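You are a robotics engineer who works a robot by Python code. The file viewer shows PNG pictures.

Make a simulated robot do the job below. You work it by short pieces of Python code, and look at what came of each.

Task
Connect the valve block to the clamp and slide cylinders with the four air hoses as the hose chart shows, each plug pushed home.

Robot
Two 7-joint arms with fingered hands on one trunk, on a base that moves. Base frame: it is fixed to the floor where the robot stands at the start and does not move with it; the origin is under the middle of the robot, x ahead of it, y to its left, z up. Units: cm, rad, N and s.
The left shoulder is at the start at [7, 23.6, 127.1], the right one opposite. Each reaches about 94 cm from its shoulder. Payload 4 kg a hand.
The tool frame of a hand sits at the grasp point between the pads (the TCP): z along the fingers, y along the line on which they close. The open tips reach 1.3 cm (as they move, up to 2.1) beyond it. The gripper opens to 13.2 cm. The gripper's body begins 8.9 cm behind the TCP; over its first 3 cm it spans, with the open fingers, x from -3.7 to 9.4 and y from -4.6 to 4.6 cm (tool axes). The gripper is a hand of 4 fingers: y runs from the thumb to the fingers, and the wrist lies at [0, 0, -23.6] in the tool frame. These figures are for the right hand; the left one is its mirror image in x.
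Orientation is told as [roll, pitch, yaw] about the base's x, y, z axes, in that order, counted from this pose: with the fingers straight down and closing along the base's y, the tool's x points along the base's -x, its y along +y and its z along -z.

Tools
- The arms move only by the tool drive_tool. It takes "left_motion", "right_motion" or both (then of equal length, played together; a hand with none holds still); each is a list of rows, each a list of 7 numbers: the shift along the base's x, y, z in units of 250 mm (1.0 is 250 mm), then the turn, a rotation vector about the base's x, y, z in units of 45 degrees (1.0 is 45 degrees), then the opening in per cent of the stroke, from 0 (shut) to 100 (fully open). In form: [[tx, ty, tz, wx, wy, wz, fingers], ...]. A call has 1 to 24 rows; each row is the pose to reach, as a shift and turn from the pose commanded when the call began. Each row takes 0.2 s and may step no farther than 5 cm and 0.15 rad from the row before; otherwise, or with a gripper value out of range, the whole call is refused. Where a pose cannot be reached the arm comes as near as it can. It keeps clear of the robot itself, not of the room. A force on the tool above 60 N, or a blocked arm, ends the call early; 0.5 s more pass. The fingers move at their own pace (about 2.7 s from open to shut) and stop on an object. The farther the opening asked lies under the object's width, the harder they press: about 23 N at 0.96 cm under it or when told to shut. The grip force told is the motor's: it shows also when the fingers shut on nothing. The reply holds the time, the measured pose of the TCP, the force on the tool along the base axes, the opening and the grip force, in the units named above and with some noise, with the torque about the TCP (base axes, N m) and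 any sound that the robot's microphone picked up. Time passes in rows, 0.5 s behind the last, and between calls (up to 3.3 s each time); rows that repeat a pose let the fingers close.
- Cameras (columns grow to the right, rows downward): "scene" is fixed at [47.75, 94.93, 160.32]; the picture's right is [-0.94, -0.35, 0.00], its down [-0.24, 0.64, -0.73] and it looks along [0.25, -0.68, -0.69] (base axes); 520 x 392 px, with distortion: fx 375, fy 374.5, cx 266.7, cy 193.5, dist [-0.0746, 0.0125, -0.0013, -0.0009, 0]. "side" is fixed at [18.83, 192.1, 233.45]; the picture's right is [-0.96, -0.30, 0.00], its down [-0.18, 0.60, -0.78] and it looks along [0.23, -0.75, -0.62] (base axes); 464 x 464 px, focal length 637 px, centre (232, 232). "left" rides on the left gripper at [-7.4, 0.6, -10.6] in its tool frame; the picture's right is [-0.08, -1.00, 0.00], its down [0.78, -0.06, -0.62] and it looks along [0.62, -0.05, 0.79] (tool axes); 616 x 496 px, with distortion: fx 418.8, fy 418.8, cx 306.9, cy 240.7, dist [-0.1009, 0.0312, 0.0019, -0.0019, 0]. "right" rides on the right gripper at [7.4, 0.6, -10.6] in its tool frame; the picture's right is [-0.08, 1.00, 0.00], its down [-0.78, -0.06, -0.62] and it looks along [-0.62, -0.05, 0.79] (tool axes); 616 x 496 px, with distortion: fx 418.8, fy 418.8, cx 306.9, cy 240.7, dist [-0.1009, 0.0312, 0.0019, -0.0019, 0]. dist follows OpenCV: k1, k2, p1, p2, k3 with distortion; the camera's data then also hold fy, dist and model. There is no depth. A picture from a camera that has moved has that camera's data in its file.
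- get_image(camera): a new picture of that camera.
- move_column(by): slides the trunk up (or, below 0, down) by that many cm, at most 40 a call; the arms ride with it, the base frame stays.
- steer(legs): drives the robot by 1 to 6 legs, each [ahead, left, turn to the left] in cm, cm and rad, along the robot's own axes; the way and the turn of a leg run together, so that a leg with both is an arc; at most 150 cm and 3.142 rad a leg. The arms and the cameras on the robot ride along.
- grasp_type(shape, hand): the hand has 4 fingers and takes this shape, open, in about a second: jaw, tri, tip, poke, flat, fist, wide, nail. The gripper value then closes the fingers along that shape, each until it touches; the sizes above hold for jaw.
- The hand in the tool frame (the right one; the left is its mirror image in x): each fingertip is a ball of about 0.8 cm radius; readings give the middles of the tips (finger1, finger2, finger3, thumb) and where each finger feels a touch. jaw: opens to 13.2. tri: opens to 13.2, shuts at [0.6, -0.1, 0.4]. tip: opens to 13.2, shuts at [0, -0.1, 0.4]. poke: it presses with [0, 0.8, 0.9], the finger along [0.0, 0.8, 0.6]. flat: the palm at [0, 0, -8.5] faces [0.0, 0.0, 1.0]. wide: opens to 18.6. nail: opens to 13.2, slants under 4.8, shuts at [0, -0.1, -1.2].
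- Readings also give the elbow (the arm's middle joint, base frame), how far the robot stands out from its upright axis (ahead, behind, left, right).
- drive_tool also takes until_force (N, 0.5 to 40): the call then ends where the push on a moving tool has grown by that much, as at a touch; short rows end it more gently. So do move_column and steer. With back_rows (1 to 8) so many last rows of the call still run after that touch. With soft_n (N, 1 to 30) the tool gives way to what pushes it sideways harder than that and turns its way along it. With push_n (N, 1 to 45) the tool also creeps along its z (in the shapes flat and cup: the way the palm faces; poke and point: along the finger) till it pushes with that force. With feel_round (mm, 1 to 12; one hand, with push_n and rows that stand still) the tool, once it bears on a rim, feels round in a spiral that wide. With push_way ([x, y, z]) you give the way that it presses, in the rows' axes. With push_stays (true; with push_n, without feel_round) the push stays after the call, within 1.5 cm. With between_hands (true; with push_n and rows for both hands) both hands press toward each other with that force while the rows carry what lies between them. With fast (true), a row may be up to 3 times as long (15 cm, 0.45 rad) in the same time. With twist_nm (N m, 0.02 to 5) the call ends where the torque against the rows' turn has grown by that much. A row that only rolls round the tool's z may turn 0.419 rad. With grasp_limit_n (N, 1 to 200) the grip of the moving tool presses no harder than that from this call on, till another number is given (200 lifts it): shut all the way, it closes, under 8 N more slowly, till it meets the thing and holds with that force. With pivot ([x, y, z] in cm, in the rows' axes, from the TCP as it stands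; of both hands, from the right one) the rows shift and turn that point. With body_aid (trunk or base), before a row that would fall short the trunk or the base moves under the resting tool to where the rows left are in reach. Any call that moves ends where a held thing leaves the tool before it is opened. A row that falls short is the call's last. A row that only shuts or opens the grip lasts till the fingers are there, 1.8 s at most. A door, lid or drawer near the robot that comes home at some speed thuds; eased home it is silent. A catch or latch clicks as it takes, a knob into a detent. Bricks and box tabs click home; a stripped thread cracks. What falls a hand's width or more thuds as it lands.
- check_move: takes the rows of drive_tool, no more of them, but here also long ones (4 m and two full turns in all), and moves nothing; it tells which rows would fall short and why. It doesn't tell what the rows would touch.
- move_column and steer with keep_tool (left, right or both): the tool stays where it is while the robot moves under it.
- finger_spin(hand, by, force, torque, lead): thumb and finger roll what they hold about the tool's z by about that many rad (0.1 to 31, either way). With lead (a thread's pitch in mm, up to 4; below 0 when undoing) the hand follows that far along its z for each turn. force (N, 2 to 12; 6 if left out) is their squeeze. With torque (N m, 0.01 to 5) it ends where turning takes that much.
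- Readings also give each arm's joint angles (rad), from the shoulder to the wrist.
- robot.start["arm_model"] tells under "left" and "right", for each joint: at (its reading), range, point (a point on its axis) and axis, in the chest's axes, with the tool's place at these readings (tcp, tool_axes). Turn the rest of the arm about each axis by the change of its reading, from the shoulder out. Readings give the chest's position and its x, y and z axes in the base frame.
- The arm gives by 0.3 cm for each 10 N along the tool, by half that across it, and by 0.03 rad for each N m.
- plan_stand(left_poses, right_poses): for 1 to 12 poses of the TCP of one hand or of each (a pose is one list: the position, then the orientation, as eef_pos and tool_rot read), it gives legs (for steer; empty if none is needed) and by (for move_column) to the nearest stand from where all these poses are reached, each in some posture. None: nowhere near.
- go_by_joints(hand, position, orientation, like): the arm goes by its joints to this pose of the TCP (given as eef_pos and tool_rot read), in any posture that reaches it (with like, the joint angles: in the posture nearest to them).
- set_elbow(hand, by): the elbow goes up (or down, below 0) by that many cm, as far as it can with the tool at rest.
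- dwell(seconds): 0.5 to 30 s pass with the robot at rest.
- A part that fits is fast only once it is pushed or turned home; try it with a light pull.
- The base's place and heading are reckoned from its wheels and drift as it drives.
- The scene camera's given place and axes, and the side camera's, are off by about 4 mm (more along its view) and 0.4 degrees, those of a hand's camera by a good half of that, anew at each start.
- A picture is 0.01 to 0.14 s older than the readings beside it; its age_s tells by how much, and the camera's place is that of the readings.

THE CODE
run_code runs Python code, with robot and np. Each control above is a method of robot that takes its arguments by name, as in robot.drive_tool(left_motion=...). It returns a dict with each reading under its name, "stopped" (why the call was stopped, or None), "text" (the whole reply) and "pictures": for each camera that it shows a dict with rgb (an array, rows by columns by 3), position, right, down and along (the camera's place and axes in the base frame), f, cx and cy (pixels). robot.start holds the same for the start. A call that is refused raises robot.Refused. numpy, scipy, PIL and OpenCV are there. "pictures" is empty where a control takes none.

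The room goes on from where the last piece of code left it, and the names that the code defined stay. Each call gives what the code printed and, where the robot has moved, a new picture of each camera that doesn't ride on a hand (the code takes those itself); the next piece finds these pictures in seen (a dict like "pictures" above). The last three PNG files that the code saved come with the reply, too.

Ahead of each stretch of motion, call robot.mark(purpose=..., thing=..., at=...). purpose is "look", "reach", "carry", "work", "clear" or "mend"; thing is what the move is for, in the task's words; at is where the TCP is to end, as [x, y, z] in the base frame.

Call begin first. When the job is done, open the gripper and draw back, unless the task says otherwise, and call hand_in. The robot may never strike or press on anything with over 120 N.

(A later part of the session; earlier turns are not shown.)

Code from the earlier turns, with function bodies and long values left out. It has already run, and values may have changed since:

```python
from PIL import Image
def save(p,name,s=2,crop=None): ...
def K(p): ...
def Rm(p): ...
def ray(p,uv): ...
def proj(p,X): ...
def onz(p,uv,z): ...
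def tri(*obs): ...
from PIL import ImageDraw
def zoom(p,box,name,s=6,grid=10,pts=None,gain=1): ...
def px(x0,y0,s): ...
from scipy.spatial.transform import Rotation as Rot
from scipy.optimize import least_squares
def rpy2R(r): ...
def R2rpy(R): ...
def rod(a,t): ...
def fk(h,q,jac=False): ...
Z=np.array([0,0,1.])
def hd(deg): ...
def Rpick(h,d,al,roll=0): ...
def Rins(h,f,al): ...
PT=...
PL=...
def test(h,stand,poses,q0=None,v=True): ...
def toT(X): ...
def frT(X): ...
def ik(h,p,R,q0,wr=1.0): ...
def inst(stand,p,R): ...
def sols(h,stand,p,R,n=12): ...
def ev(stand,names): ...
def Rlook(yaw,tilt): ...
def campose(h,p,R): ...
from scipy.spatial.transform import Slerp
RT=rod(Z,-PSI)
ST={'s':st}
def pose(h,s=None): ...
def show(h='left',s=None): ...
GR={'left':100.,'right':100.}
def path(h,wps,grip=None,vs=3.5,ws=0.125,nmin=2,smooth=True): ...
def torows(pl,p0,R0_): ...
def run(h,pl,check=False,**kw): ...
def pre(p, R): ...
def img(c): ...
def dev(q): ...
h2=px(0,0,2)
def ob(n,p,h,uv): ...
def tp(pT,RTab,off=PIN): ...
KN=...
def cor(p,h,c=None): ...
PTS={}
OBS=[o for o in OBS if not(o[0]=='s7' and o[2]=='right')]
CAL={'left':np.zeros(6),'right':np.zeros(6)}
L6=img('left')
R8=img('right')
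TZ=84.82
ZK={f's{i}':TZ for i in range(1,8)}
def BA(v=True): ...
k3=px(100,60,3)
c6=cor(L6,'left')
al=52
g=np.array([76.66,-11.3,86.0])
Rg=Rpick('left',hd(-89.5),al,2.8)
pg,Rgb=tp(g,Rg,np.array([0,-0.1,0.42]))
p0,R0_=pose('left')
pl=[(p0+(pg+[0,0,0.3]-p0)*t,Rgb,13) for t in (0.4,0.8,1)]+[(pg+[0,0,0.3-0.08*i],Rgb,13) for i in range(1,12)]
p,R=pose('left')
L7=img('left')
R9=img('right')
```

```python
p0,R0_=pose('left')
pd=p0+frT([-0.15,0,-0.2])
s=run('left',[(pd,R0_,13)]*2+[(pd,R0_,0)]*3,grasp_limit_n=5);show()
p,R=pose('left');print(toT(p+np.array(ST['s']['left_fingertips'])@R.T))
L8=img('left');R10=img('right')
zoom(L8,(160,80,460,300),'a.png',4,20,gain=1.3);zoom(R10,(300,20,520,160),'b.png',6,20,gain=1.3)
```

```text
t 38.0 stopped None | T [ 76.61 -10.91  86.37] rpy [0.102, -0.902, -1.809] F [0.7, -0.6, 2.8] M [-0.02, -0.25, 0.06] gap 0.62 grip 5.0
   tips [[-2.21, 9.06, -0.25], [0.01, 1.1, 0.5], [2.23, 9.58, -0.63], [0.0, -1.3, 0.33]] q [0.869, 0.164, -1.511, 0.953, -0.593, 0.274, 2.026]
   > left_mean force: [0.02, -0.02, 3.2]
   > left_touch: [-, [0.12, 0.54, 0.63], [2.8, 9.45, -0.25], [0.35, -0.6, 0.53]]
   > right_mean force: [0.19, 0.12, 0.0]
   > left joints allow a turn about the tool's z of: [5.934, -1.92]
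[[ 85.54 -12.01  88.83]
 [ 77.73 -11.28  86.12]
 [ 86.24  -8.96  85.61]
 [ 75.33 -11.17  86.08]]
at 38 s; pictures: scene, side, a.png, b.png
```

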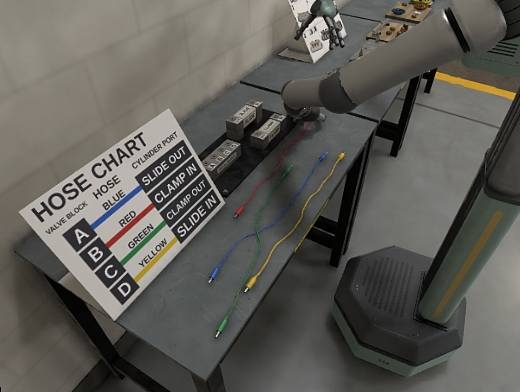

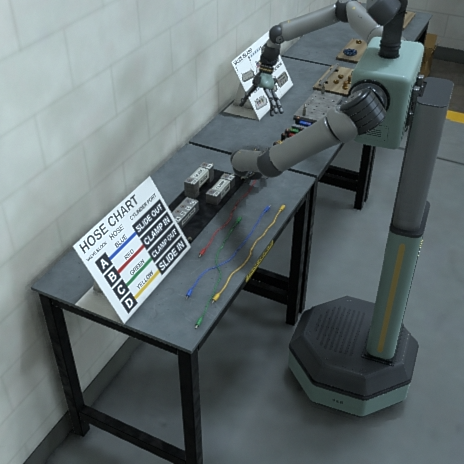

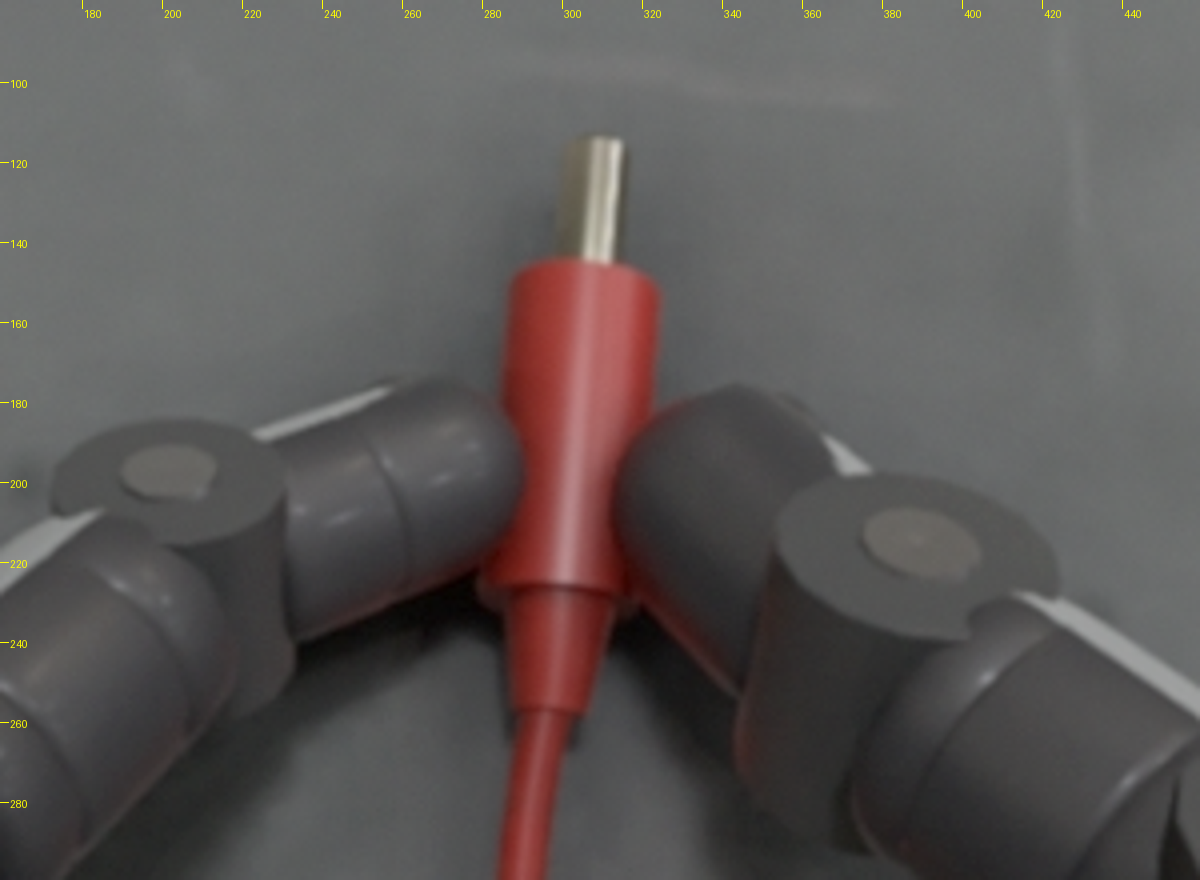

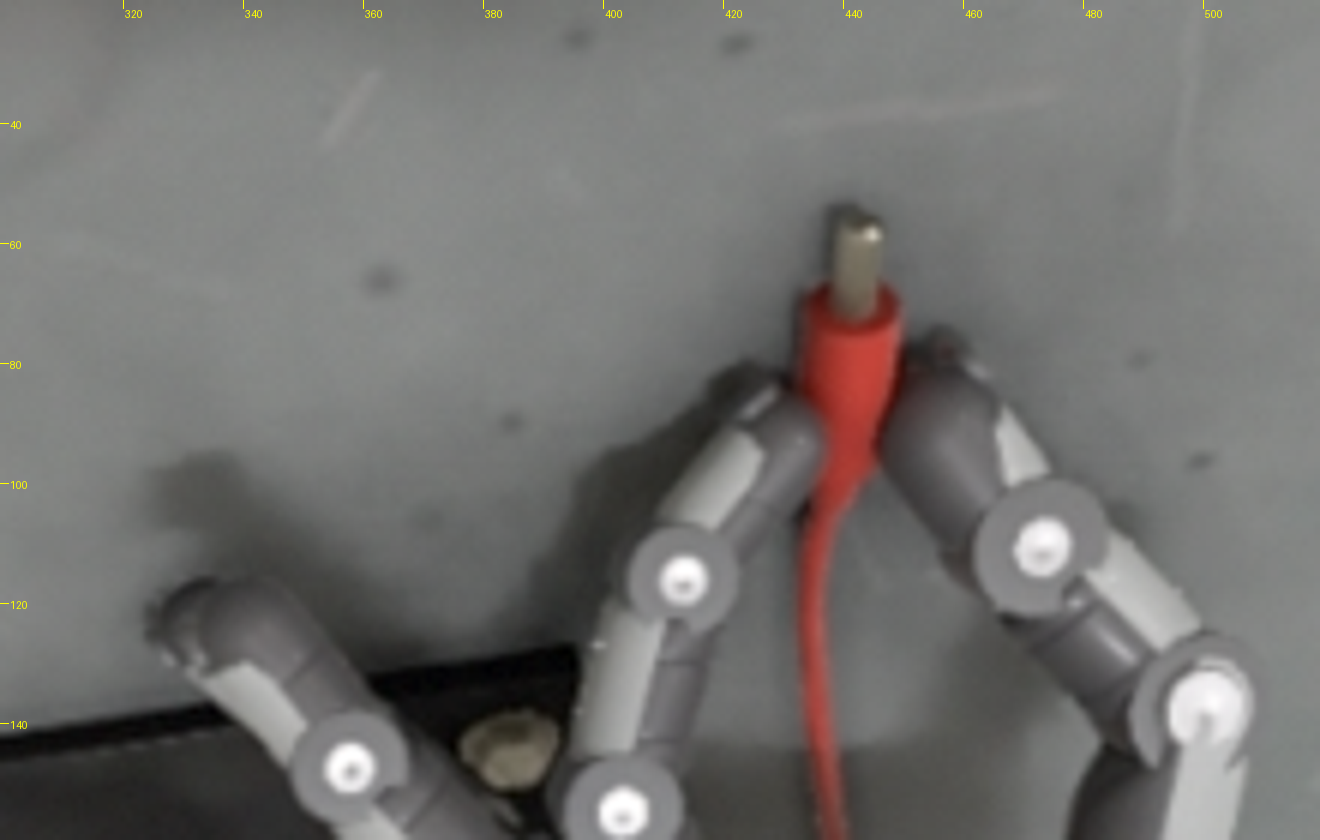

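```python
p0,R0_=pose('left')
run('left',[(p0+[0,0,z],R0_,0) for z in (0.2,0.6,1.0,1.5,1.5,1.5)]);show()
L9=img('left');R11=img('right')
zoom(L9,(160,80,460,300),'a.png',4,20,gain=1.3);zoom(R11,(300,20,520,160),'b.png',6,20,gain=1.3)
```

```text
t 39.5 stopped None | T [ 76.54 -11.14  87.68] rpy [0.09, -0.904, -1.801] F [-0.7, 0.2, -0.5] M [-0.01, -0.05, 0.03] gap 0.48 grip 2.8
   tips [[-2.34, 8.86, -0.27], [-0.08, 1.16, 0.55], [2.31, 9.29, -0.38], [0.04, -1.26, 0.43]] q [0.878, 0.185, -1.496, 1.002, -0.614, 0.251, 2.046]
   > left_mean force: [-0.2, -0.52, 0.35]
   > left_touch: [-, [0.16, 0.51, 0.77], -, [0.31, -0.62, 0.62]]
   > right_mean force: [0.05, -0.22, -0.06]
   > left joints allow a turn about the tool's z of: [5.934, -1.92]
at 40 s; pictures: scene, side, a.png, b.png
```

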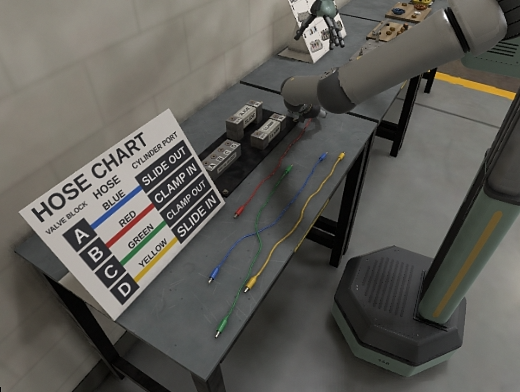

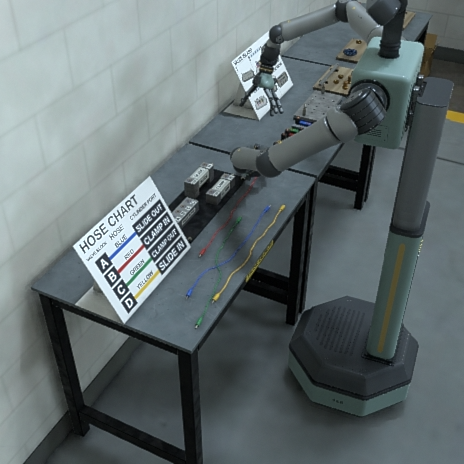

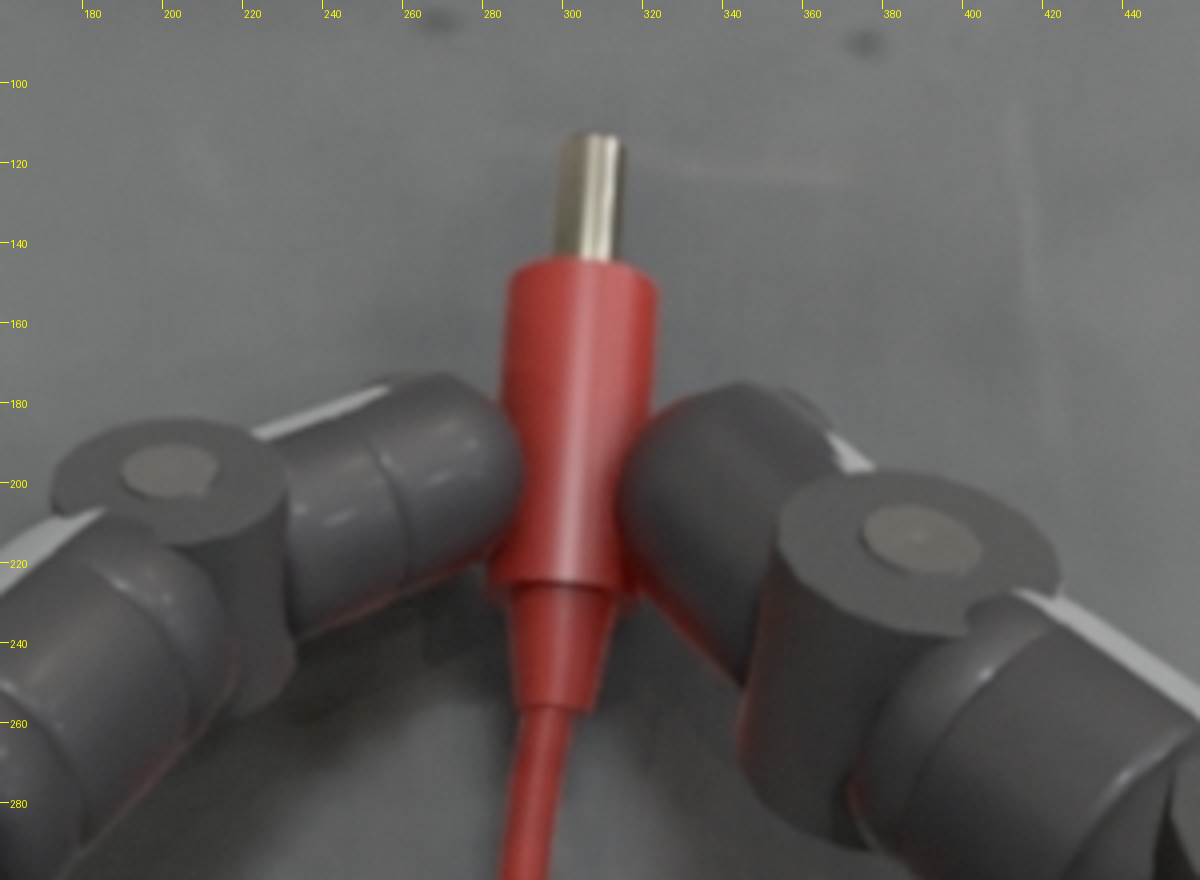

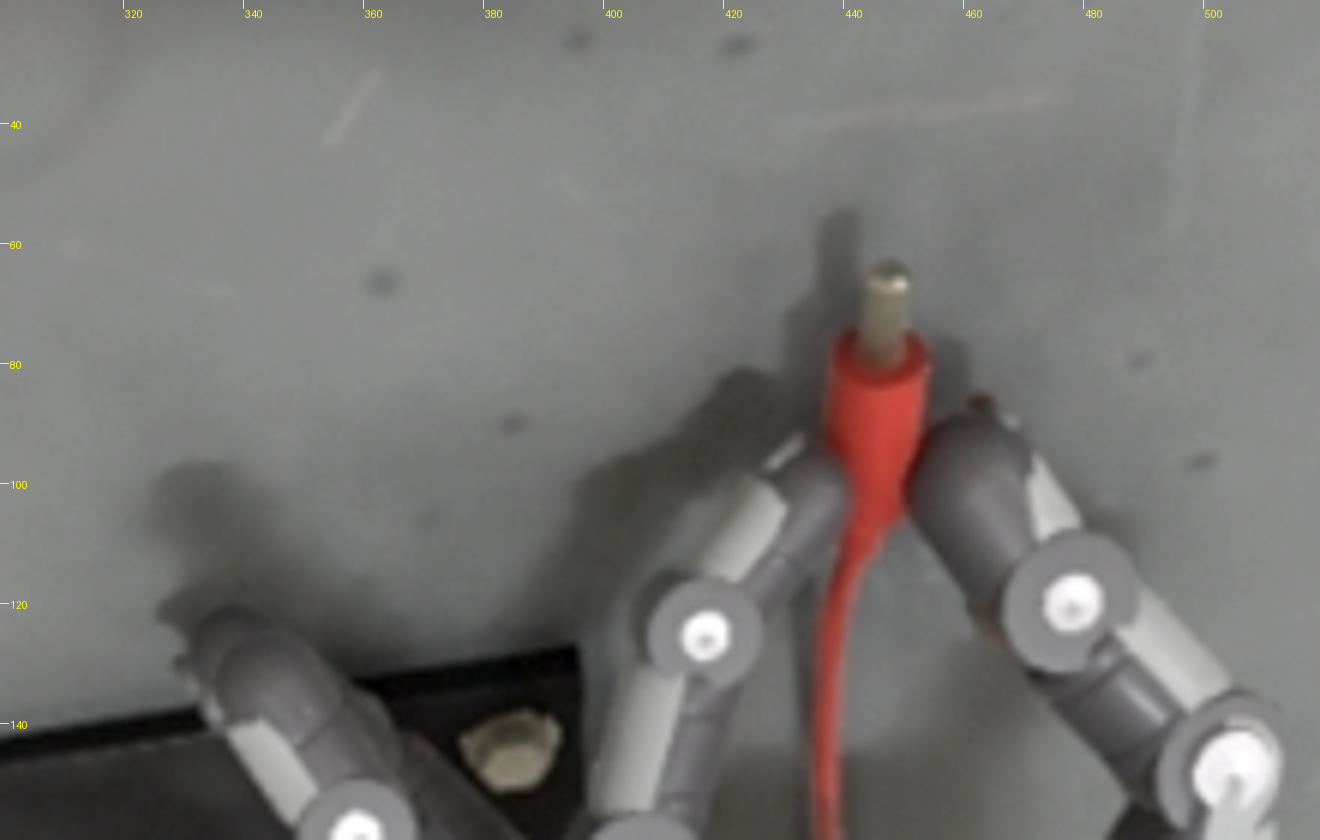

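```python
ST['s']=robot.dwell(seconds=3);show()
L10=img('left');R12=img('right')
A_=np.hstack([L9['rgb'][95:275,240:370],L10['rgb'][95:275,240:370]]);Image.fromarray(A_).resize((260*5,180*5),Image.BICUBIC).save('a.png')
```

```text
t 42.5 stopped None | T [ 76.54 -11.13  87.68] rpy [0.09, -0.904, -1.801] F [0.4, 0.5, 0.1] M [-0.01, -0.01, 0.01] gap 0.48 grip 2.7
   tips [[-2.26, 8.99, -0.3], [-0.08, 1.16, 0.55], [2.25, 9.07, -0.29], [0.04, -1.26, 0.43]] q [0.878, 0.183, -1.496, 1.002, -0.614, 0.251, 2.046]
   > left_mean force: [0.08, 0.07, -0.24]
   > left_touch: [-, [0.23, 0.54, 0.61], -, [0.27, -0.58, 0.64]]
   > right_mean force: [0.04, -0.21, 0.05]
at 43 s; pictures: scene, side, a.png
```

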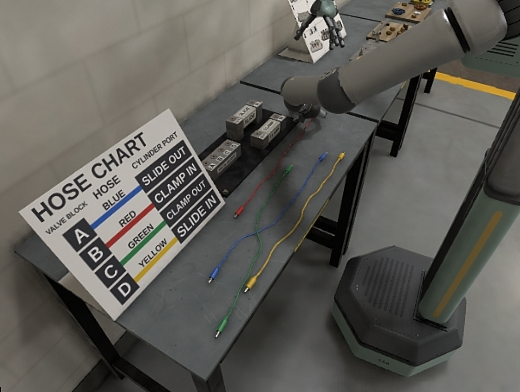

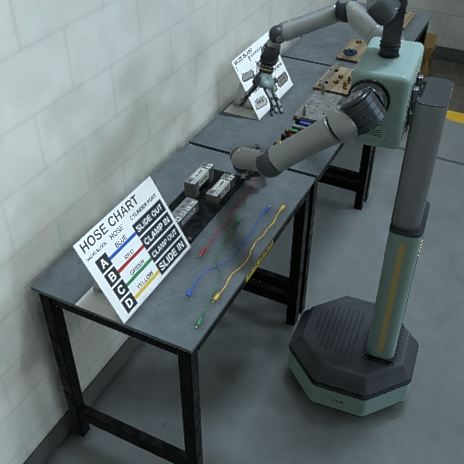

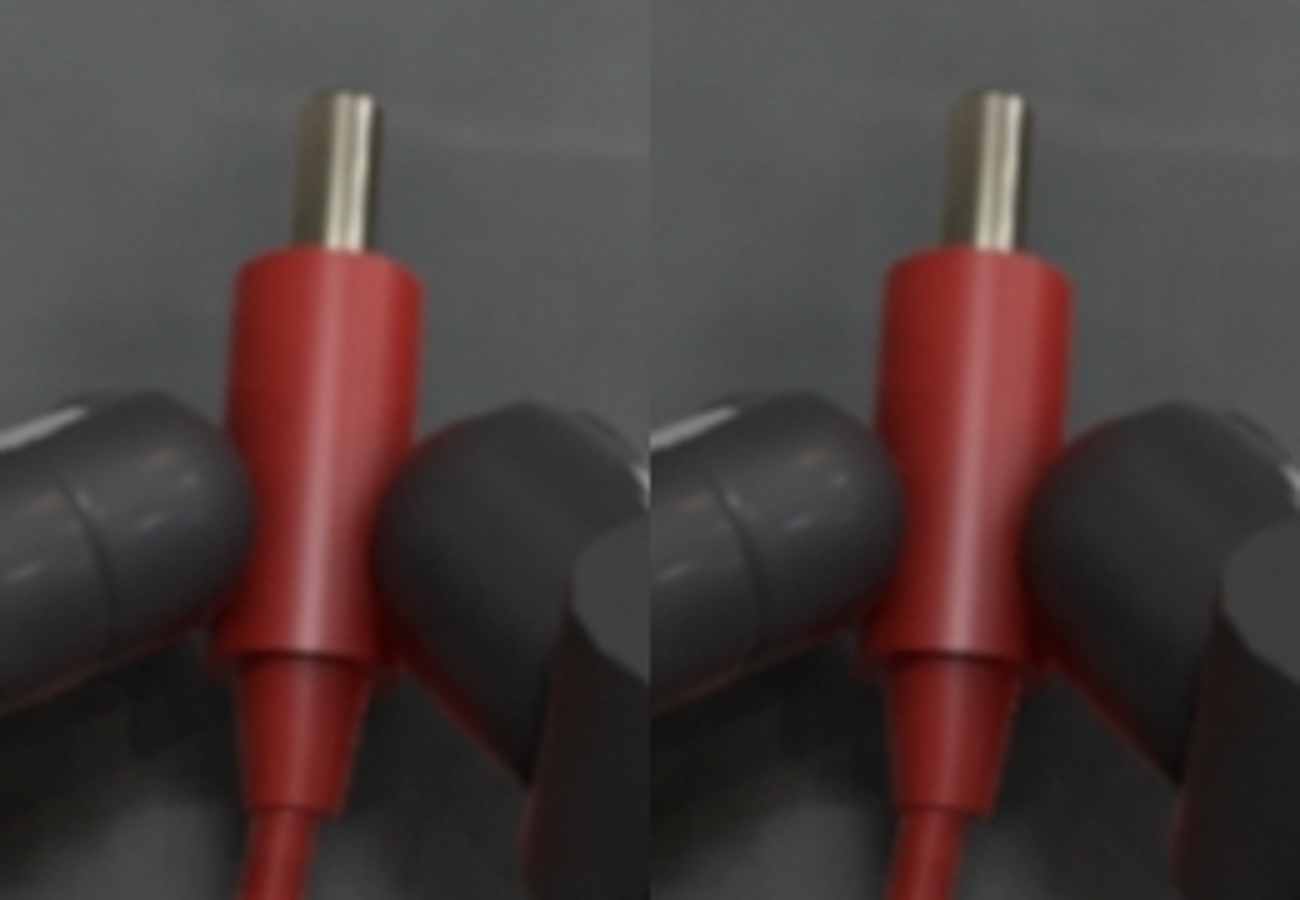

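```python
def cur_stand():
    s=ST['s'];c=toT(s['chest position']);return np.r_[c,np.degrees(s['robot x, y, heading'][2])+9.5]
print(cur_stand())
PP={n:(PL[n][0],Rpick('left',hd(PL[n][1]),52,0 if n in('GL','YL') else 3)) for n in PL}
for n,f in {'A':70,'B':70,'C':70,'D':70,'SO':-25,'SI':-25,'CO':-15,'CI':-15}.items(): PP[n]=(PT[n],Rins('left',hd(f),52))
for s in (cur_stand(),np.array([24,-10,146,5]),np.array([24,0,146,20]),np.array([28,-5,146,25])):
    o=ev(s,list(PP));print(s)
    for n,(q,mg) in o.items():
        if s[2]>145 and n[1:]!='L' and len(n)>1: continue
        pts=fk('left',q)[2];el=rod(Z,np.radians(s[3]))@pts[3]+s[:3]
        print('  ',n,q,round(mg,2),'elbow',el)
```

```text
[ 24.15  -1.03 142.79   5.37]
[ 24.15  -1.03 142.79   5.37]
   RL [ 0.61  0.38 -0.87  0.96 -0.92 -1.69 -1.81] 0.28 elbow [ 48.21  35.56 116.96]
   BL [ 0.68  0.69 -1.03  0.84 -0.92 -1.3  -1.78] 0.54 elbow [ 45.97  44.64 121.82]
   YL [ 0.32  0.96 -0.91  1.42 -0.86 -1.4  -1.7 ] 0.59 elbow [ 34.69  50.69 122.63]
   GL [ 0.61  0.99 -1.23  1.04 -0.81 -1.06 -1.68] 0.66 elbow [ 39.07  51.58 125.94]
   YR [ 0.4   0.74 -1.11  1.6  -0.76  0.11  1.77] 0.71 elbow [ 38.45  45.48 118.14]
   BR [ 0.6   0.72 -1.24  1.42 -0.79  0.28  1.76] 0.68 elbow [ 43.19  45.11 120.25]
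   GR [ 0.8   0.74 -1.41  1.09 -0.82  0.6   1.69] 0.65 elbow [ 46.84  45.8  123.89]
   RR [ 0.74  0.1  -1.21  0.86 -0.74  0.13  1.82] 0.49 elbow [ 52.73  25.78 117.88]
   A [ 0.92  0.27 -0.97  0.8  -0.83 -1.31  0.92] 0.63 elbow [ 55.98  32.47 123.54]
   B [ 0.92  0.2  -0.97  0.77 -0.84 -1.36  0.96] 0.6 elbow [ 56.61  30.11 123.42]
   C [ 0.93  0.13 -0.98  0.73 -0.84 -1.39  0.99] 0.52 elbow [ 57.19  27.57 123.49]
   D [ 0.93  0.05 -0.98  0.68 -0.8  -1.42  0.99] 0.44 elbow [ 57.59  24.89 123.64]
   SO [ 0.88  0.44 -1.09  1.18 -0.67 -0.48 -0.4 ] 0.8 elbow [ 53.37  37.54 123.17]
   SI [ 0.94  0.21 -1.21  1.09 -0.61 -0.59 -0.3 ] 0.61 elbow [ 56.53  30.1  123.3 ]
   CO [ 0.57  0.55 -0.96  1.57 -0.52 -0.81 -0.35] 0.94 elbow [ 45.27  40.49 117.78]
   CI [ 0.7   0.33 -1.19  1.47 -0.45 -0.93 -0.24] 0.73 elbow [ 50.4   33.47 117.79]
[ 24 -10 146   5]
   RL [ 0.77  0.44 -1.23  0.69 -0.89 -1.29 -1.73] 0.57 elbow [ 51.03  28.26 123.56]
   BL [ 0.72  0.58 -1.06  0.37 -0.38 -1.   -2.32] 0.21 elbow [ 48.39  32.63 124.29]
   YL [ 0.61  1.   -1.41  1.12 -0.64 -1.05 -1.71] 0.82 elbow [ 38.86  42.42 128.76]
   GL [ 0.65  0.8  -1.29  0.42 -0.46 -0.72 -2.07] 0.33 elbow [ 43.3   38.1  125.68]
   A [ 0.91  0.37 -1.03  0.68 -0.62 -1.11  0.72] 0.64 elbow [ 55.01  26.24 126.95]
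   B [ 0.92  0.32 -1.05  0.69 -0.68 -1.16  0.81] 0.65 elbow [ 55.63  24.62 126.84]
   C [ 0.92  0.26 -1.06  0.69 -0.71 -1.2   0.87] 0.65 elbow [ 56.16  22.73 126.64]
   D [ 0.92  0.2  -1.06  0.67 -0.71 -1.25  0.9 ] 0.59 elbow [ 56.61  20.58 126.43]
[ 24   0 146  20]
   RL [ 0.8  -0.04 -1.29  0.44 -0.38 -1.4  -2.23] 0.27 elbow [ 47.72  28.99 122.75]
   BL [ 0.83  0.21 -1.2   0.35 -0.3  -1.18 -2.39] 0.14 elbow [ 45.37  37.57 123.62]
   YL [ 0.76  0.63 -1.46  1.11 -0.82 -1.28 -1.68] 0.65 elbow [ 35.78  48.3  124.7 ]
   GL [ 0.86  0.56 -1.53  0.64 -0.66 -0.97 -1.87] 0.6 elbow [ 39.14  47.14 125.86]
   A [ 0.96 -0.23 -1.    0.24 -0.01 -1.09  0.12] -1.25 elbow [ 52.32  24.06 128.48]
   B [ 0.95 -0.28 -1.02  0.24 -0.01 -1.12  0.16] -1.49 elbow [ 52.27  22.22 128.52]
   C [ 0.94 -0.33 -1.05  0.24 -0.01 -1.15  0.2 ] -1.89 elbow [ 52.16  20.41 128.64]
   D [ 0.93 -0.38 -1.07  0.23 -0.01 -1.17  0.24] -2.44 elbow [ 51.97  18.64 128.79]
[ 28  -5 146  25]
   RL [ 0.83  0.02 -1.39  0.53 -0.59 -1.35 -2.05] 0.39 elbow [ 48.68  28.02 123.01]
   BL [ 0.84  0.2  -1.23  0.3  -0.21 -1.09 -2.51] -0.07 elbow [ 46.35  33.99 123.75]
   YL [ 0.83  0.65 -1.61  1.1  -0.69 -1.18 -1.78] 0.77 elbow [ 36.07  45.12 126.22]
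   GL [ 0.87  0.5  -1.56  0.5  -0.51 -0.86 -2.04] 0.44 elbow [ 40.49  42.04 125.59]
   A [ 0.92 -0.18 -1.03  0.36 -0.05 -1.11  0.11] -0.05 elbow [ 53.12  22.84 127.1 ]
   B [ 0.91 -0.22 -1.07  0.37 -0.06 -1.15  0.16] -0.1 elbow [ 53.2   21.19 126.97]
   C [ 0.9  -0.28 -1.1   0.36 -0.05 -1.18  0.2 ] -0.26 elbow [ 53.35  19.2  127.08]
   D [ 0.9  -0.34 -1.12  0.33 -0.04 -1.2   0.23] -0.55 elbow [ 53.48  16.98 127.4 ]
at 43 s; pictures: none, as the robot has not moved
```

```python
def seg(a,b,ra,rb,n=4): return [(np.array(a)+(np.array(b)-np.array(a))*t,ra+(rb-ra)*t) for t in np.linspace(0,1,n)]
HS={'finger':seg((0,1.15,.5),(0,2.9,-1.3),.85,1.1,3)+seg((0,2.9,-1.3),(0,4.1,-4.7),1.1,1.2)+seg((0,4.1,-4.7),(0,2.2,-9.2),1.2,1.1),
 'thumb':seg((0,-1.3,.4),(0,-2.7,-1.5),.95,1.25,3)+seg((0,-2.7,-1.5),(0,-5.1,-4.2),1.25,1.35)+seg((0,-5.1,-4.2),(0,-3.8,-9.2),1.35,1.3),
 'palm':[(np.array([x,y,z]),3.0) for x in(-.9,.9) for y in(-1.6,1.6) for z in(-11.5,-15)]+[(np.array([0,0,-23.6]),5.5),(np.array([0,0,-19]),4.5)],
 'cam':[(np.array([-7.6,.6,-10.9]),2.3),(np.array([-6.5,.6,-15]),1.5)]}
for nm,x in (('idleC',-2.3),('idleN',2.3)):
    HS[nm]=seg((x,10.2,-1.2),(x,8.3,-3),.85,1.05,3)+seg((x,8.3,-3),(x,6,-5.3),1.05,1.2,3)+seg((x,6,-5.3),(x,2,-9.2),1.2,1.1)+[(np.array([x,9,-.3]),.85)]
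BOX={'table':((55.4,-22,80),(116,84,84.85)),'plate':((80.3,-7.3,84),(98.5,41,85.45)),'valve':((87.3,22.2,85),(92.4,38.3,90.15)),
 'clamp':((82.4,.5,85),(87.4,16.4,90.15)),'slide':((92.1,.5,85),(97.1,16.4,92.75)),'rod1':((84.1,-3.5,87),(85.6,1,88.6)),'rod2':((93.8,-3.5,89.6),(95.3,1,91.2))}
PORT={'CI':np.array([85.73,2.25,90.1]),'CO':np.array([85.64,14.63,90.1]),'SI':np.array([95.4,2.3,92.7]),'SO':np.array([95.35,14.6,92.7]),'D':np.array([90.7,24.6,90.1]),'C':np.array([90.7,28.45,90.1]),'B':np.array([90.7,32.3,90.1]),'A':np.array([90.7,36.1,90.1])}
FILLED=[]
def obst(X):
    d={n:np.linalg.norm(np.maximum(0,np.maximum(np.array(lo)-X,X-np.array(hi))),axis=1) for n,(lo,hi) in BOX.items()}
    e=np.array([0.5,0,0.866]);s=np.clip((X-[80,0,85])@e,0,30);Q=np.array([80,0,85])+s[:,None]*e;Q[:,1]=np.clip(X[:,1],41.3,85)
    d['chart']=np.linalg.norm(X-Q,axis=1)-0.2
    for n in FILLED:
        Q=np.tile(PORT[n],(len(X),1));Q[:,2]=np.clip(X[:,2],PORT[n][2],PORT[n][2]+3.2);d['plug'+n]=np.linalg.norm(X-Q,axis=1)-0.62
    return d
def clear(pl,thr=1.0,skip=()):
    best={}
    for i,x in enumerate(pl):
        p=toT(x[0]);R=RT.T@x[1]
        for nm,sp in HS.items():
            X=np.array([p+R@c for c,r in sp]);rr=np.array([r for c,r in sp])
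            for o,d in obst(X).items():
                m=(d-rr).min()
                if m<best.get((nm,o),(thr,))[0]: best[(nm,o)]=(round(float(m),2),i)
    print('clearance<',thr,{k:v for k,v in best.items() if k not in skip})
# plug in hand: points on its axis in the tool frame
kk=px(160,80,4);k6=px(300,20,6)
p,R=pose('left')
for n,u,v in [('tip',kk(593,140),k6(887,278)),('front',kk(585,283),k6(880,353))]:
    X,e=tri((cor(L9,'left'),u),(cor(R11,'right'),v));print(n,toT(X),R.T@(X-p),e)
IH=np.array([0.35,-0.05,0.9]);ad=np.radians(52);PD=np.array([-np.cos(ad),0,np.sin(ad)])
TIP=IH+3.3*PD;print(TIP)
Ri=Rins('left',hd(-15),52)
ph,Rh=tp(PORT['CI']+[0,0,3.5],Ri,TIP)
pm=p+frT([-0.5,1,7]);Rm_=Slerp([0,1],Rot.from_matrix([R,Rh]))(0.15).as_matrix()
pl=path('left',[(pm,Rm_),(ph+[0,0,1.0],Slerp([0,1],Rot.from_matrix([R,Rh]))(0.9).as_matrix()),(ph,Rh)],vs=2.2,ws=0.12);print(len(pl));clear(pl,2.0);clear([tp(PORT['CI']-[0,0,1.4],Ri,TIP)],2.0)
run('left',pl,check=True)
```

```text
tip [ 76.6  -14.51  86.89] [-1.46 -0.    3.15] [array([-0.4,  0. ]), array([ 0.1, -0. ])]
front [ 76.59 -13.2   86.83] [-0.61 -0.01  2.16] [array([-0.2,  0. ]), array([ 0., -0.])]
[-1.68 -0.05  3.5 ]
20
clearance< 2.0 {}
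clearance< 2.0 {('finger', 'clamp'): (1.1, 0), ('thumb', 'clamp'): (1.08, 0)}
every row is in reach
left fingertips at the last pose, as now bent (base frame): [[78.7, -18.9, 96.4], [84.1, -12.6, 97.1], [81.9, -20.4, 99.2], [84.9, -10.4, 97.2]]
at 43 s; pictures: scene, side
```

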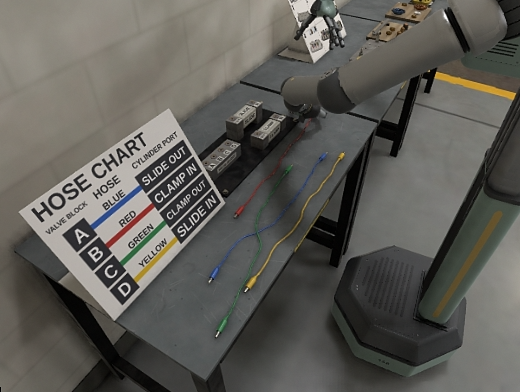

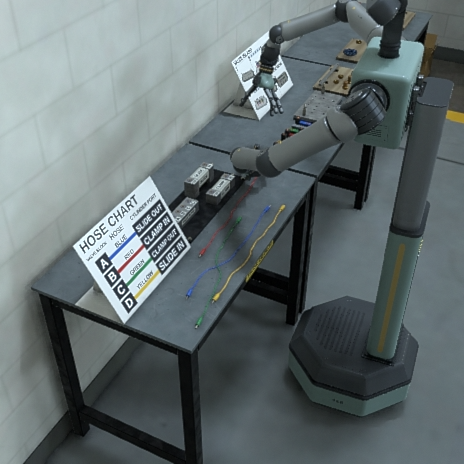

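```python
TIP=np.array([-1.48,0,3.18])
ph,Rh=tp(PORT['CI']+[0,0,3.0],Ri,TIP)
robot.mark(purpose='carry',thing='red hose plug to CLAMP IN',at=ph.tolist())
pl=path('left',[(pm,Rm_),(ph+[0,0,1.0],Slerp([0,1],Rot.from_matrix([R,Rh]))(0.9).as_matrix()),(ph,Rh)],vs=2.2,ws=0.12)
run('left',pl);show()
L11=img('left');R13=img('right')
zoom(L11,(0,0,616,496),'a.png',2,50,gain=1.3);zoom(R13,(240,160,500,360),'b.png',5,20,gain=1.3)
```

```text
t 47.0 stopped None | T [84.92  2.62 96.58] rpy [-0.002, 0.664, 2.719] F [0.2, -0.5, -0.6] M [-0.02, -0.03, 0.01] gap 0.48 grip 3.4
   tips [[-2.26, 8.99, -0.3], [-0.08, 1.16, 0.55], [2.25, 9.07, -0.29], [0.04, -1.26, 0.43]] q [1.534, 0.197, -2.192, 1.613, -0.557, -0.627, 0.916]
   > left_touch: [-, [0.24, 0.43, 0.65], -, [0.32, -0.63, 0.61]]
   > left joints allow a turn about the tool's z of: [4.189, -4.712]
at 48 s; pictures: scene, side, a.png, b.png
```

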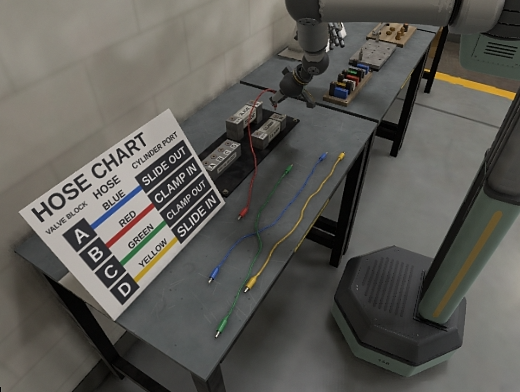

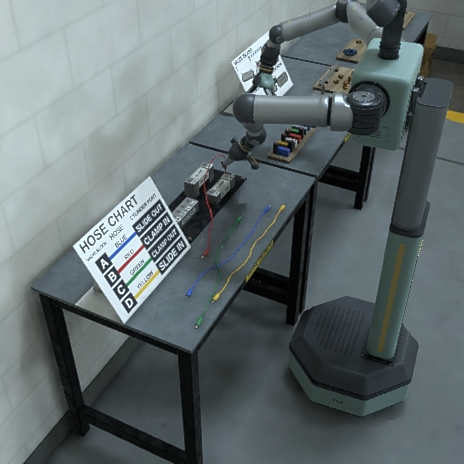

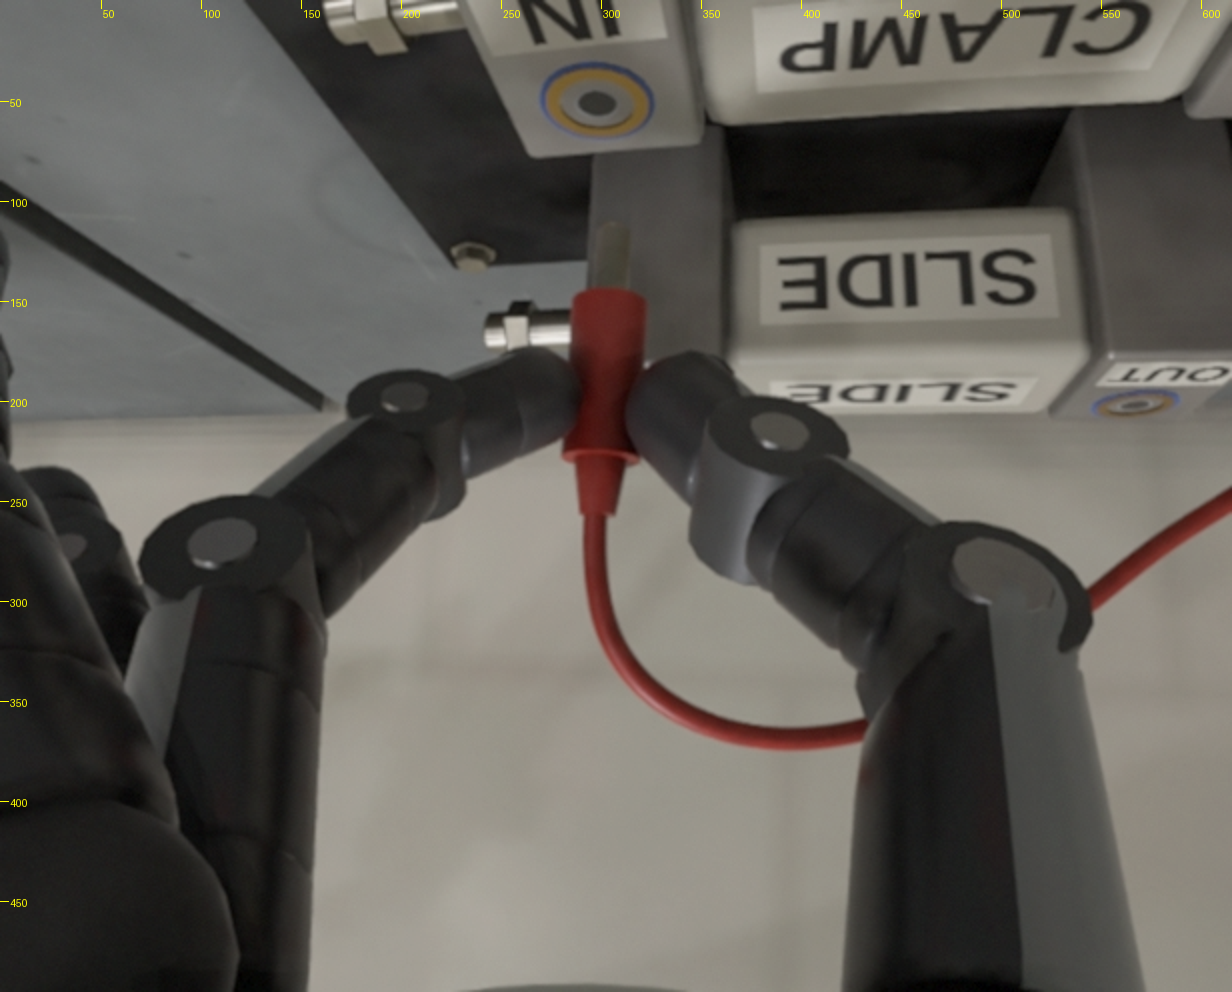

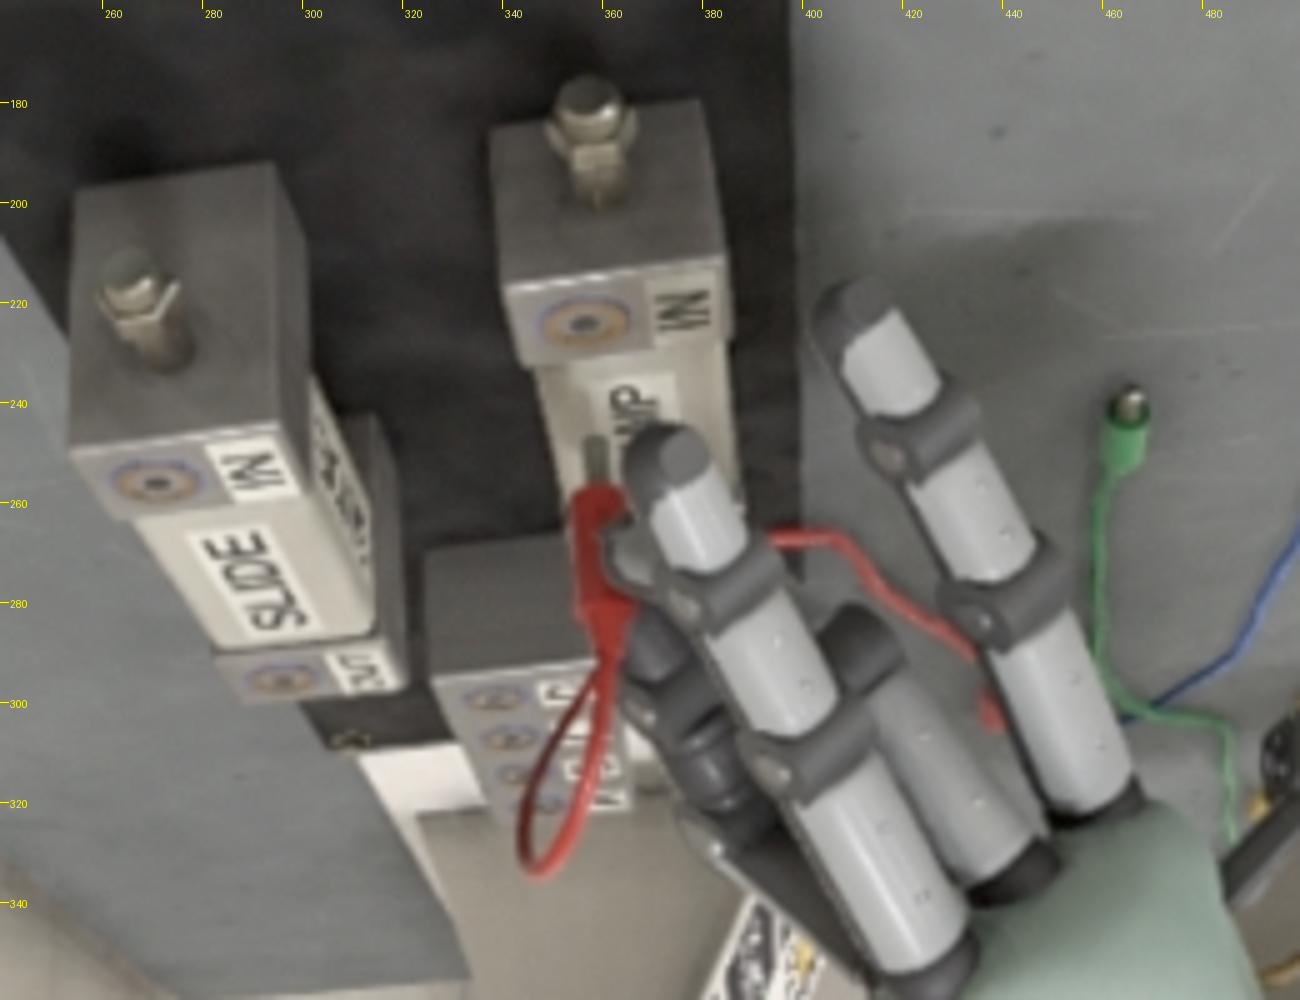

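```python
def panel(items,name):
    ims=[]
    for it in items:
        zoom(it[0],it[1],'/tmp/_z.png',it[2],it[3] if len(it)>3 else 10,pts=it[4] if len(it)>4 else None,gain=1.3);ims.append(Image.open('/tmp/_z.png').copy())
    W=sum(i.width for i in ims);H=max(i.height for i in ims);o=Image.new('RGB',(W,H));x=0
    for i in ims: o.paste(i,(x,0));x+=i.width
    o.save(name);print('offsets',np.cumsum([0]+[i.width for i in ims]))
panel([(L11,(255,25,355,270),5),(R13,(330,205,390,307),12)],'a.png')
```

```text
offsets [   0  500 1220]
at 48 s; pictures: _z.png, a.png
```

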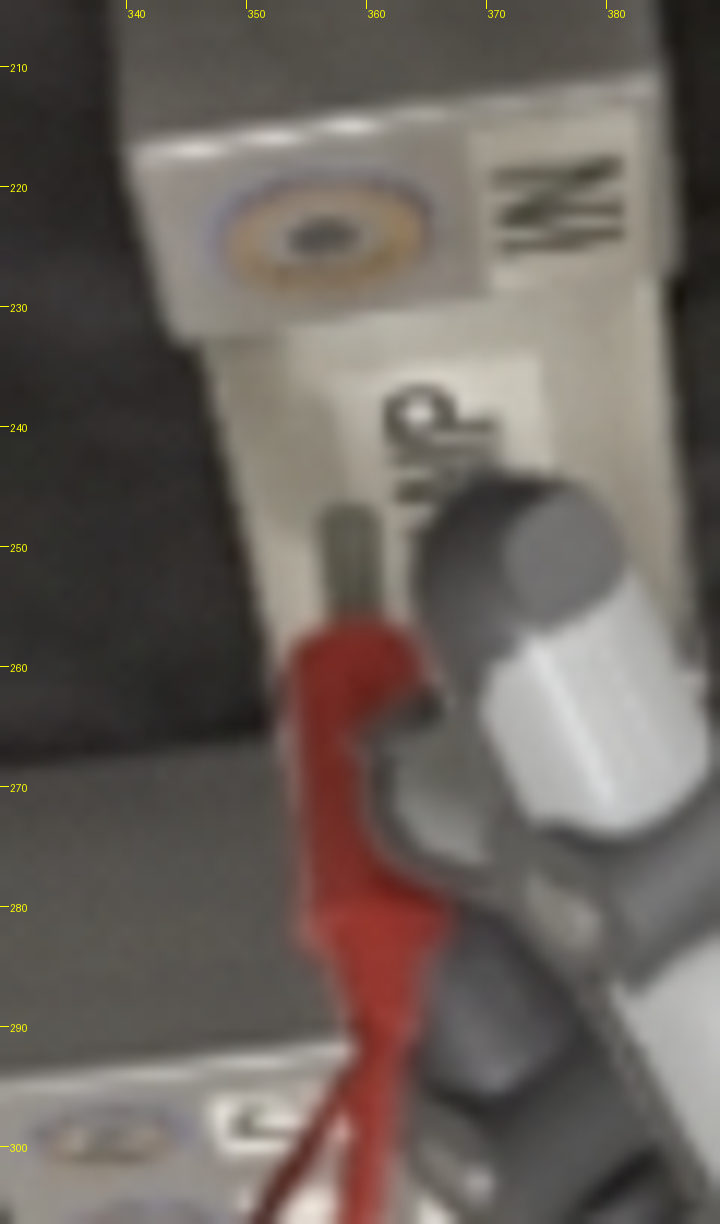

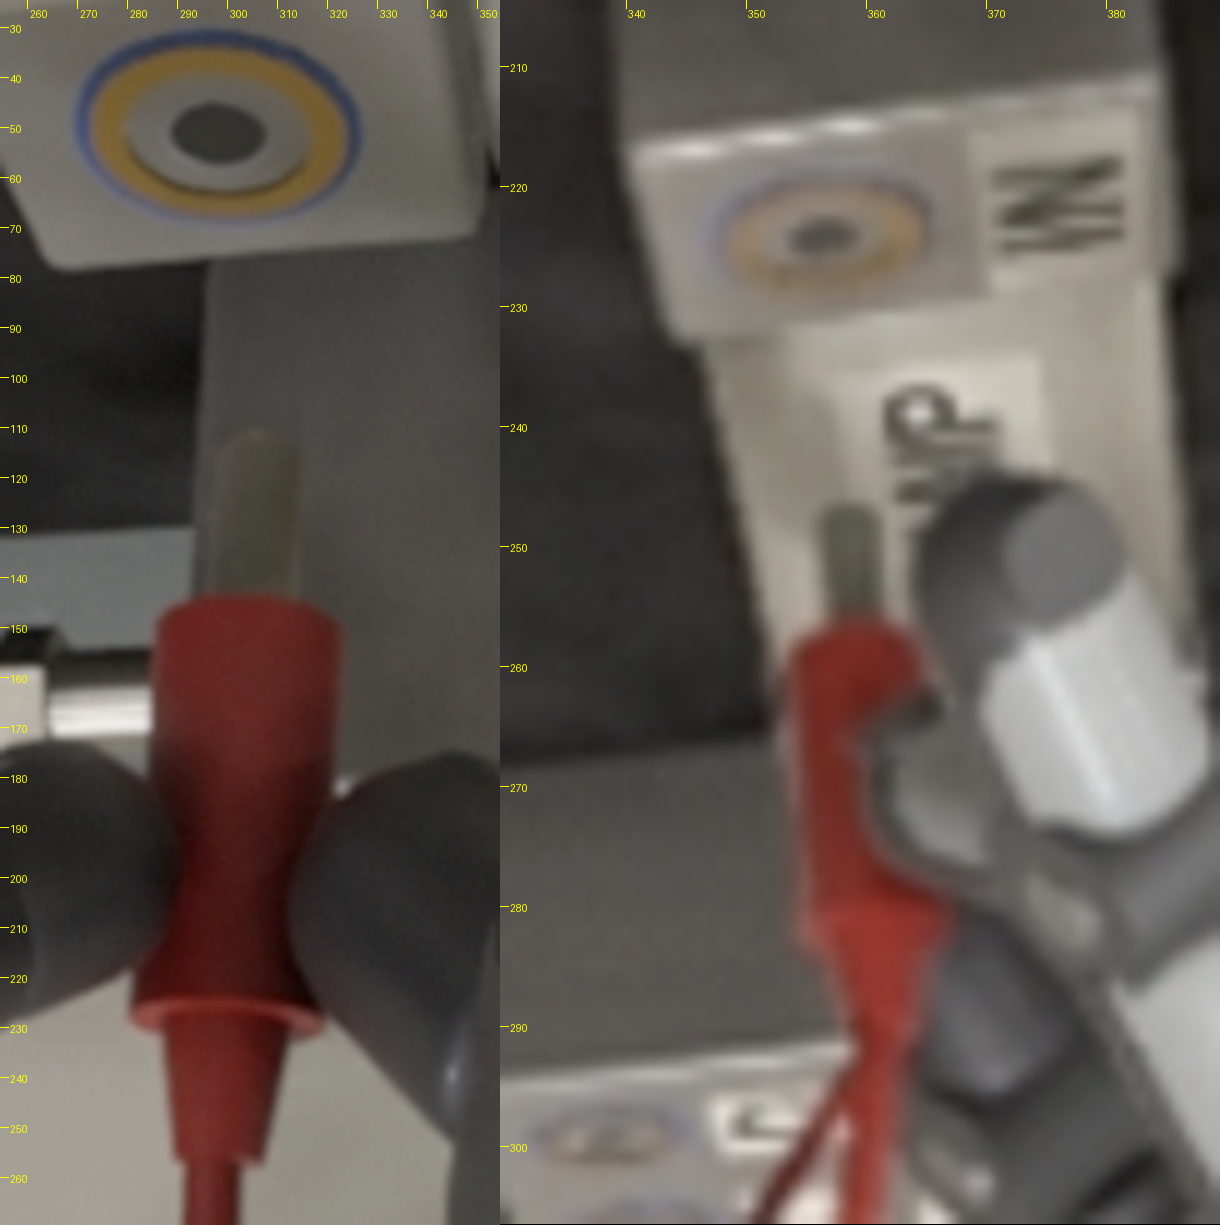

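```python
def zim(p,box,s=6,grid=10,pts=None,gain=1.3):
    x0,y0,x1,y1=[int(round(b)) for b in box];a=p['rgb']
    if gain!=1: a=(255*(a/255.)**(1/gain)).astype(np.uint8)
    im=Image.fromarray(a).crop((x0,y0,x1,y1)).resize(((x1-x0)*s,(y1-y0)*s),Image.BICUBIC);d=ImageDraw.Draw(im)
    if grid:
        for x in range((x0//grid+1)*grid,x1,grid):
            X=(x-x0+.5)*s; d.line([X,0,X,8],fill=(255,255,0)); d.text((X+2,8),str(x),fill=(255,255,0))
        for y in range((y0//grid+1)*grid,y1,grid):
            Y=(y-y0+.5)*s; d.line([0,Y,8,Y],fill=(255,255,0)); d.text((10,Y-4),str(y),fill=(255,255,0))
    if pts is not None:
        for u,v in np.atleast_2d(pts):
            X=(u-x0+.5)*s;Y=(v-y0+.5)*s;d.ellipse([X-1,Y-1,X+1,Y+1],fill=(0,255,255))
    return im
def panel(items,name):
    ims=[zim(*it) for it in items]
    W=sum(i.width for i in ims);H=max(i.height for i in ims);o=Image.new('RGB',(W,H));x=0
    for i in ims: o.paste(i,(x,0));x+=i.width
    o.save(name);print('offsets',np.cumsum([0]+[i.width for i in ims]))
kl=px(255,25,5);kr=px(330,205,12)
ob('CI',L11,'left',kl(218,133));ob('CI',R13,'right',kr(324,236));ob('SO',L11,'left',h2(1135,405))
BA()
cl,cr=cor(L11,'left'),cor(R13,'right');p,R=pose('left');Q={}
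for n,u,v in [('hole',(218,133),(324,236)),('tip',(260,441),(351,518)),('rear',(227,1020),(377,935)),('cone',(219,1160),(383,1030))]:
    X,e=tri((cl,kl(*u)),(cr,kr(*v)));Q[n]=X;print(n,toT(X),R.T@(X-p),e)
d=toT(Q['tip']-Q['rear']);print(np.linalg.norm(d),np.degrees(d[:2]/-d[2]))
```

```text
{'left': (array([0.15, 0.2 , 0.49]), array([ 0.  , -0.16,  0.17])), 'right': (array([ 0.  , -0.22, -0.3 ]), array([ 0.12,  0.02, -0.04]))} rms 0.3406408871026735 max 1.1651886098644866 known [-0.6  1.1 -0.8  0.4 -0.2  0.5  0.2  1.2]
   CI [85.7   2.04 90.26]
   CO [85.67 14.5  90.18]
   Rf [ 76.9  -13.26  85.5 ]
   SO [95.33 14.25 92.86]
   s1 [ 83.   -14.31  84.81]
   s2 [ 81.34 -11.39  84.81]
   s3 [82.72 -9.75 84.83]
   s4 [ 78.21 -16.99  84.86]
   s5 [ 73.86 -17.02  84.86]
   s6 [ 80.23 -17.48  84.88]
   s7 [ 65.81 -18.79  84.82]
hole [85.71  2.02 90.3 ] [-3.15  0.39  5.51] [array([0.5, 1. ]), array([ 0.2, -0.3])]
tip [85.73  2.47 92.93] [-1.6  -0.05  3.38] [array([1.2, 2.6]), array([ 0.4, -0.8])]
rear [85.89  2.41 96.97] [ 1.03 -0.04  0.3 ] [array([1.2, 3.1]), array([ 0.2, -1. ])]
cone [85.93  2.39 97.86] [ 1.61 -0.03 -0.37] [array([1.1, 2.9]), array([ 0.1, -1. ])]
4.0477823241792 [-2.32  0.91]
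at 48 s; pictures: none, as the robot has not moved
```

```python
def aim(tip,axis,hole,h):
    p,R=pose('left');a=axis/np.linalg.norm(axis);v=np.cross(a,-Z);dR=Rot.from_rotvec(v/np.linalg.norm(v)*np.arcsin(np.linalg.norm(v))).as_matrix()
    return hole+[0,0,h]+dR@(p-tip),dR@R
pa,Ra=aim(Q['tip'],Q['tip']-Q['rear'],Q['hole'],0.35)
TIP=R.T@(Q['tip']-p);AX=R.T@(Q['tip']-Q['rear']);AX/=np.linalg.norm(AX)
p0,R0_=pose('left')
run('left',[(p0+(pa-p0)*t,Ra,0) for t in (0.2,0.5,0.8,0.95,1,1)]);show()
p,R=pose('left');print('err',toT(p+R@TIP-Q['hole']))
L12=img('left');R14=img('right')
panel([(L12,(255,75,355,270),6),(R14,(330,205,390,290),12)],'a.png')
```

```text
t 49.0 stopped None | T [84.72  2.16 94.19] rpy [0.008, 0.706, 2.726] F [0.2, -0.4, 0.2] M [0.0, 0.03, 0.03] gap 0.48 grip 3.3
   tips [[-2.26, 8.99, -0.3], [-0.08, 1.16, 0.55], [2.25, 9.07, -0.29], [0.04, -1.26, 0.43]] q [1.445, 0.208, -2.189, 1.578, -0.456, -0.698, 0.817]
   > left_touch: [-, [0.23, 0.47, 0.72], -, [0.31, -0.62, 0.55]]
   > left joints allow a turn about the tool's z of: [4.189, -4.712]
err [-0.05 -0.08  0.27]
offsets [   0  600 1320]
at 50 s; pictures: scene, side, a.png
```

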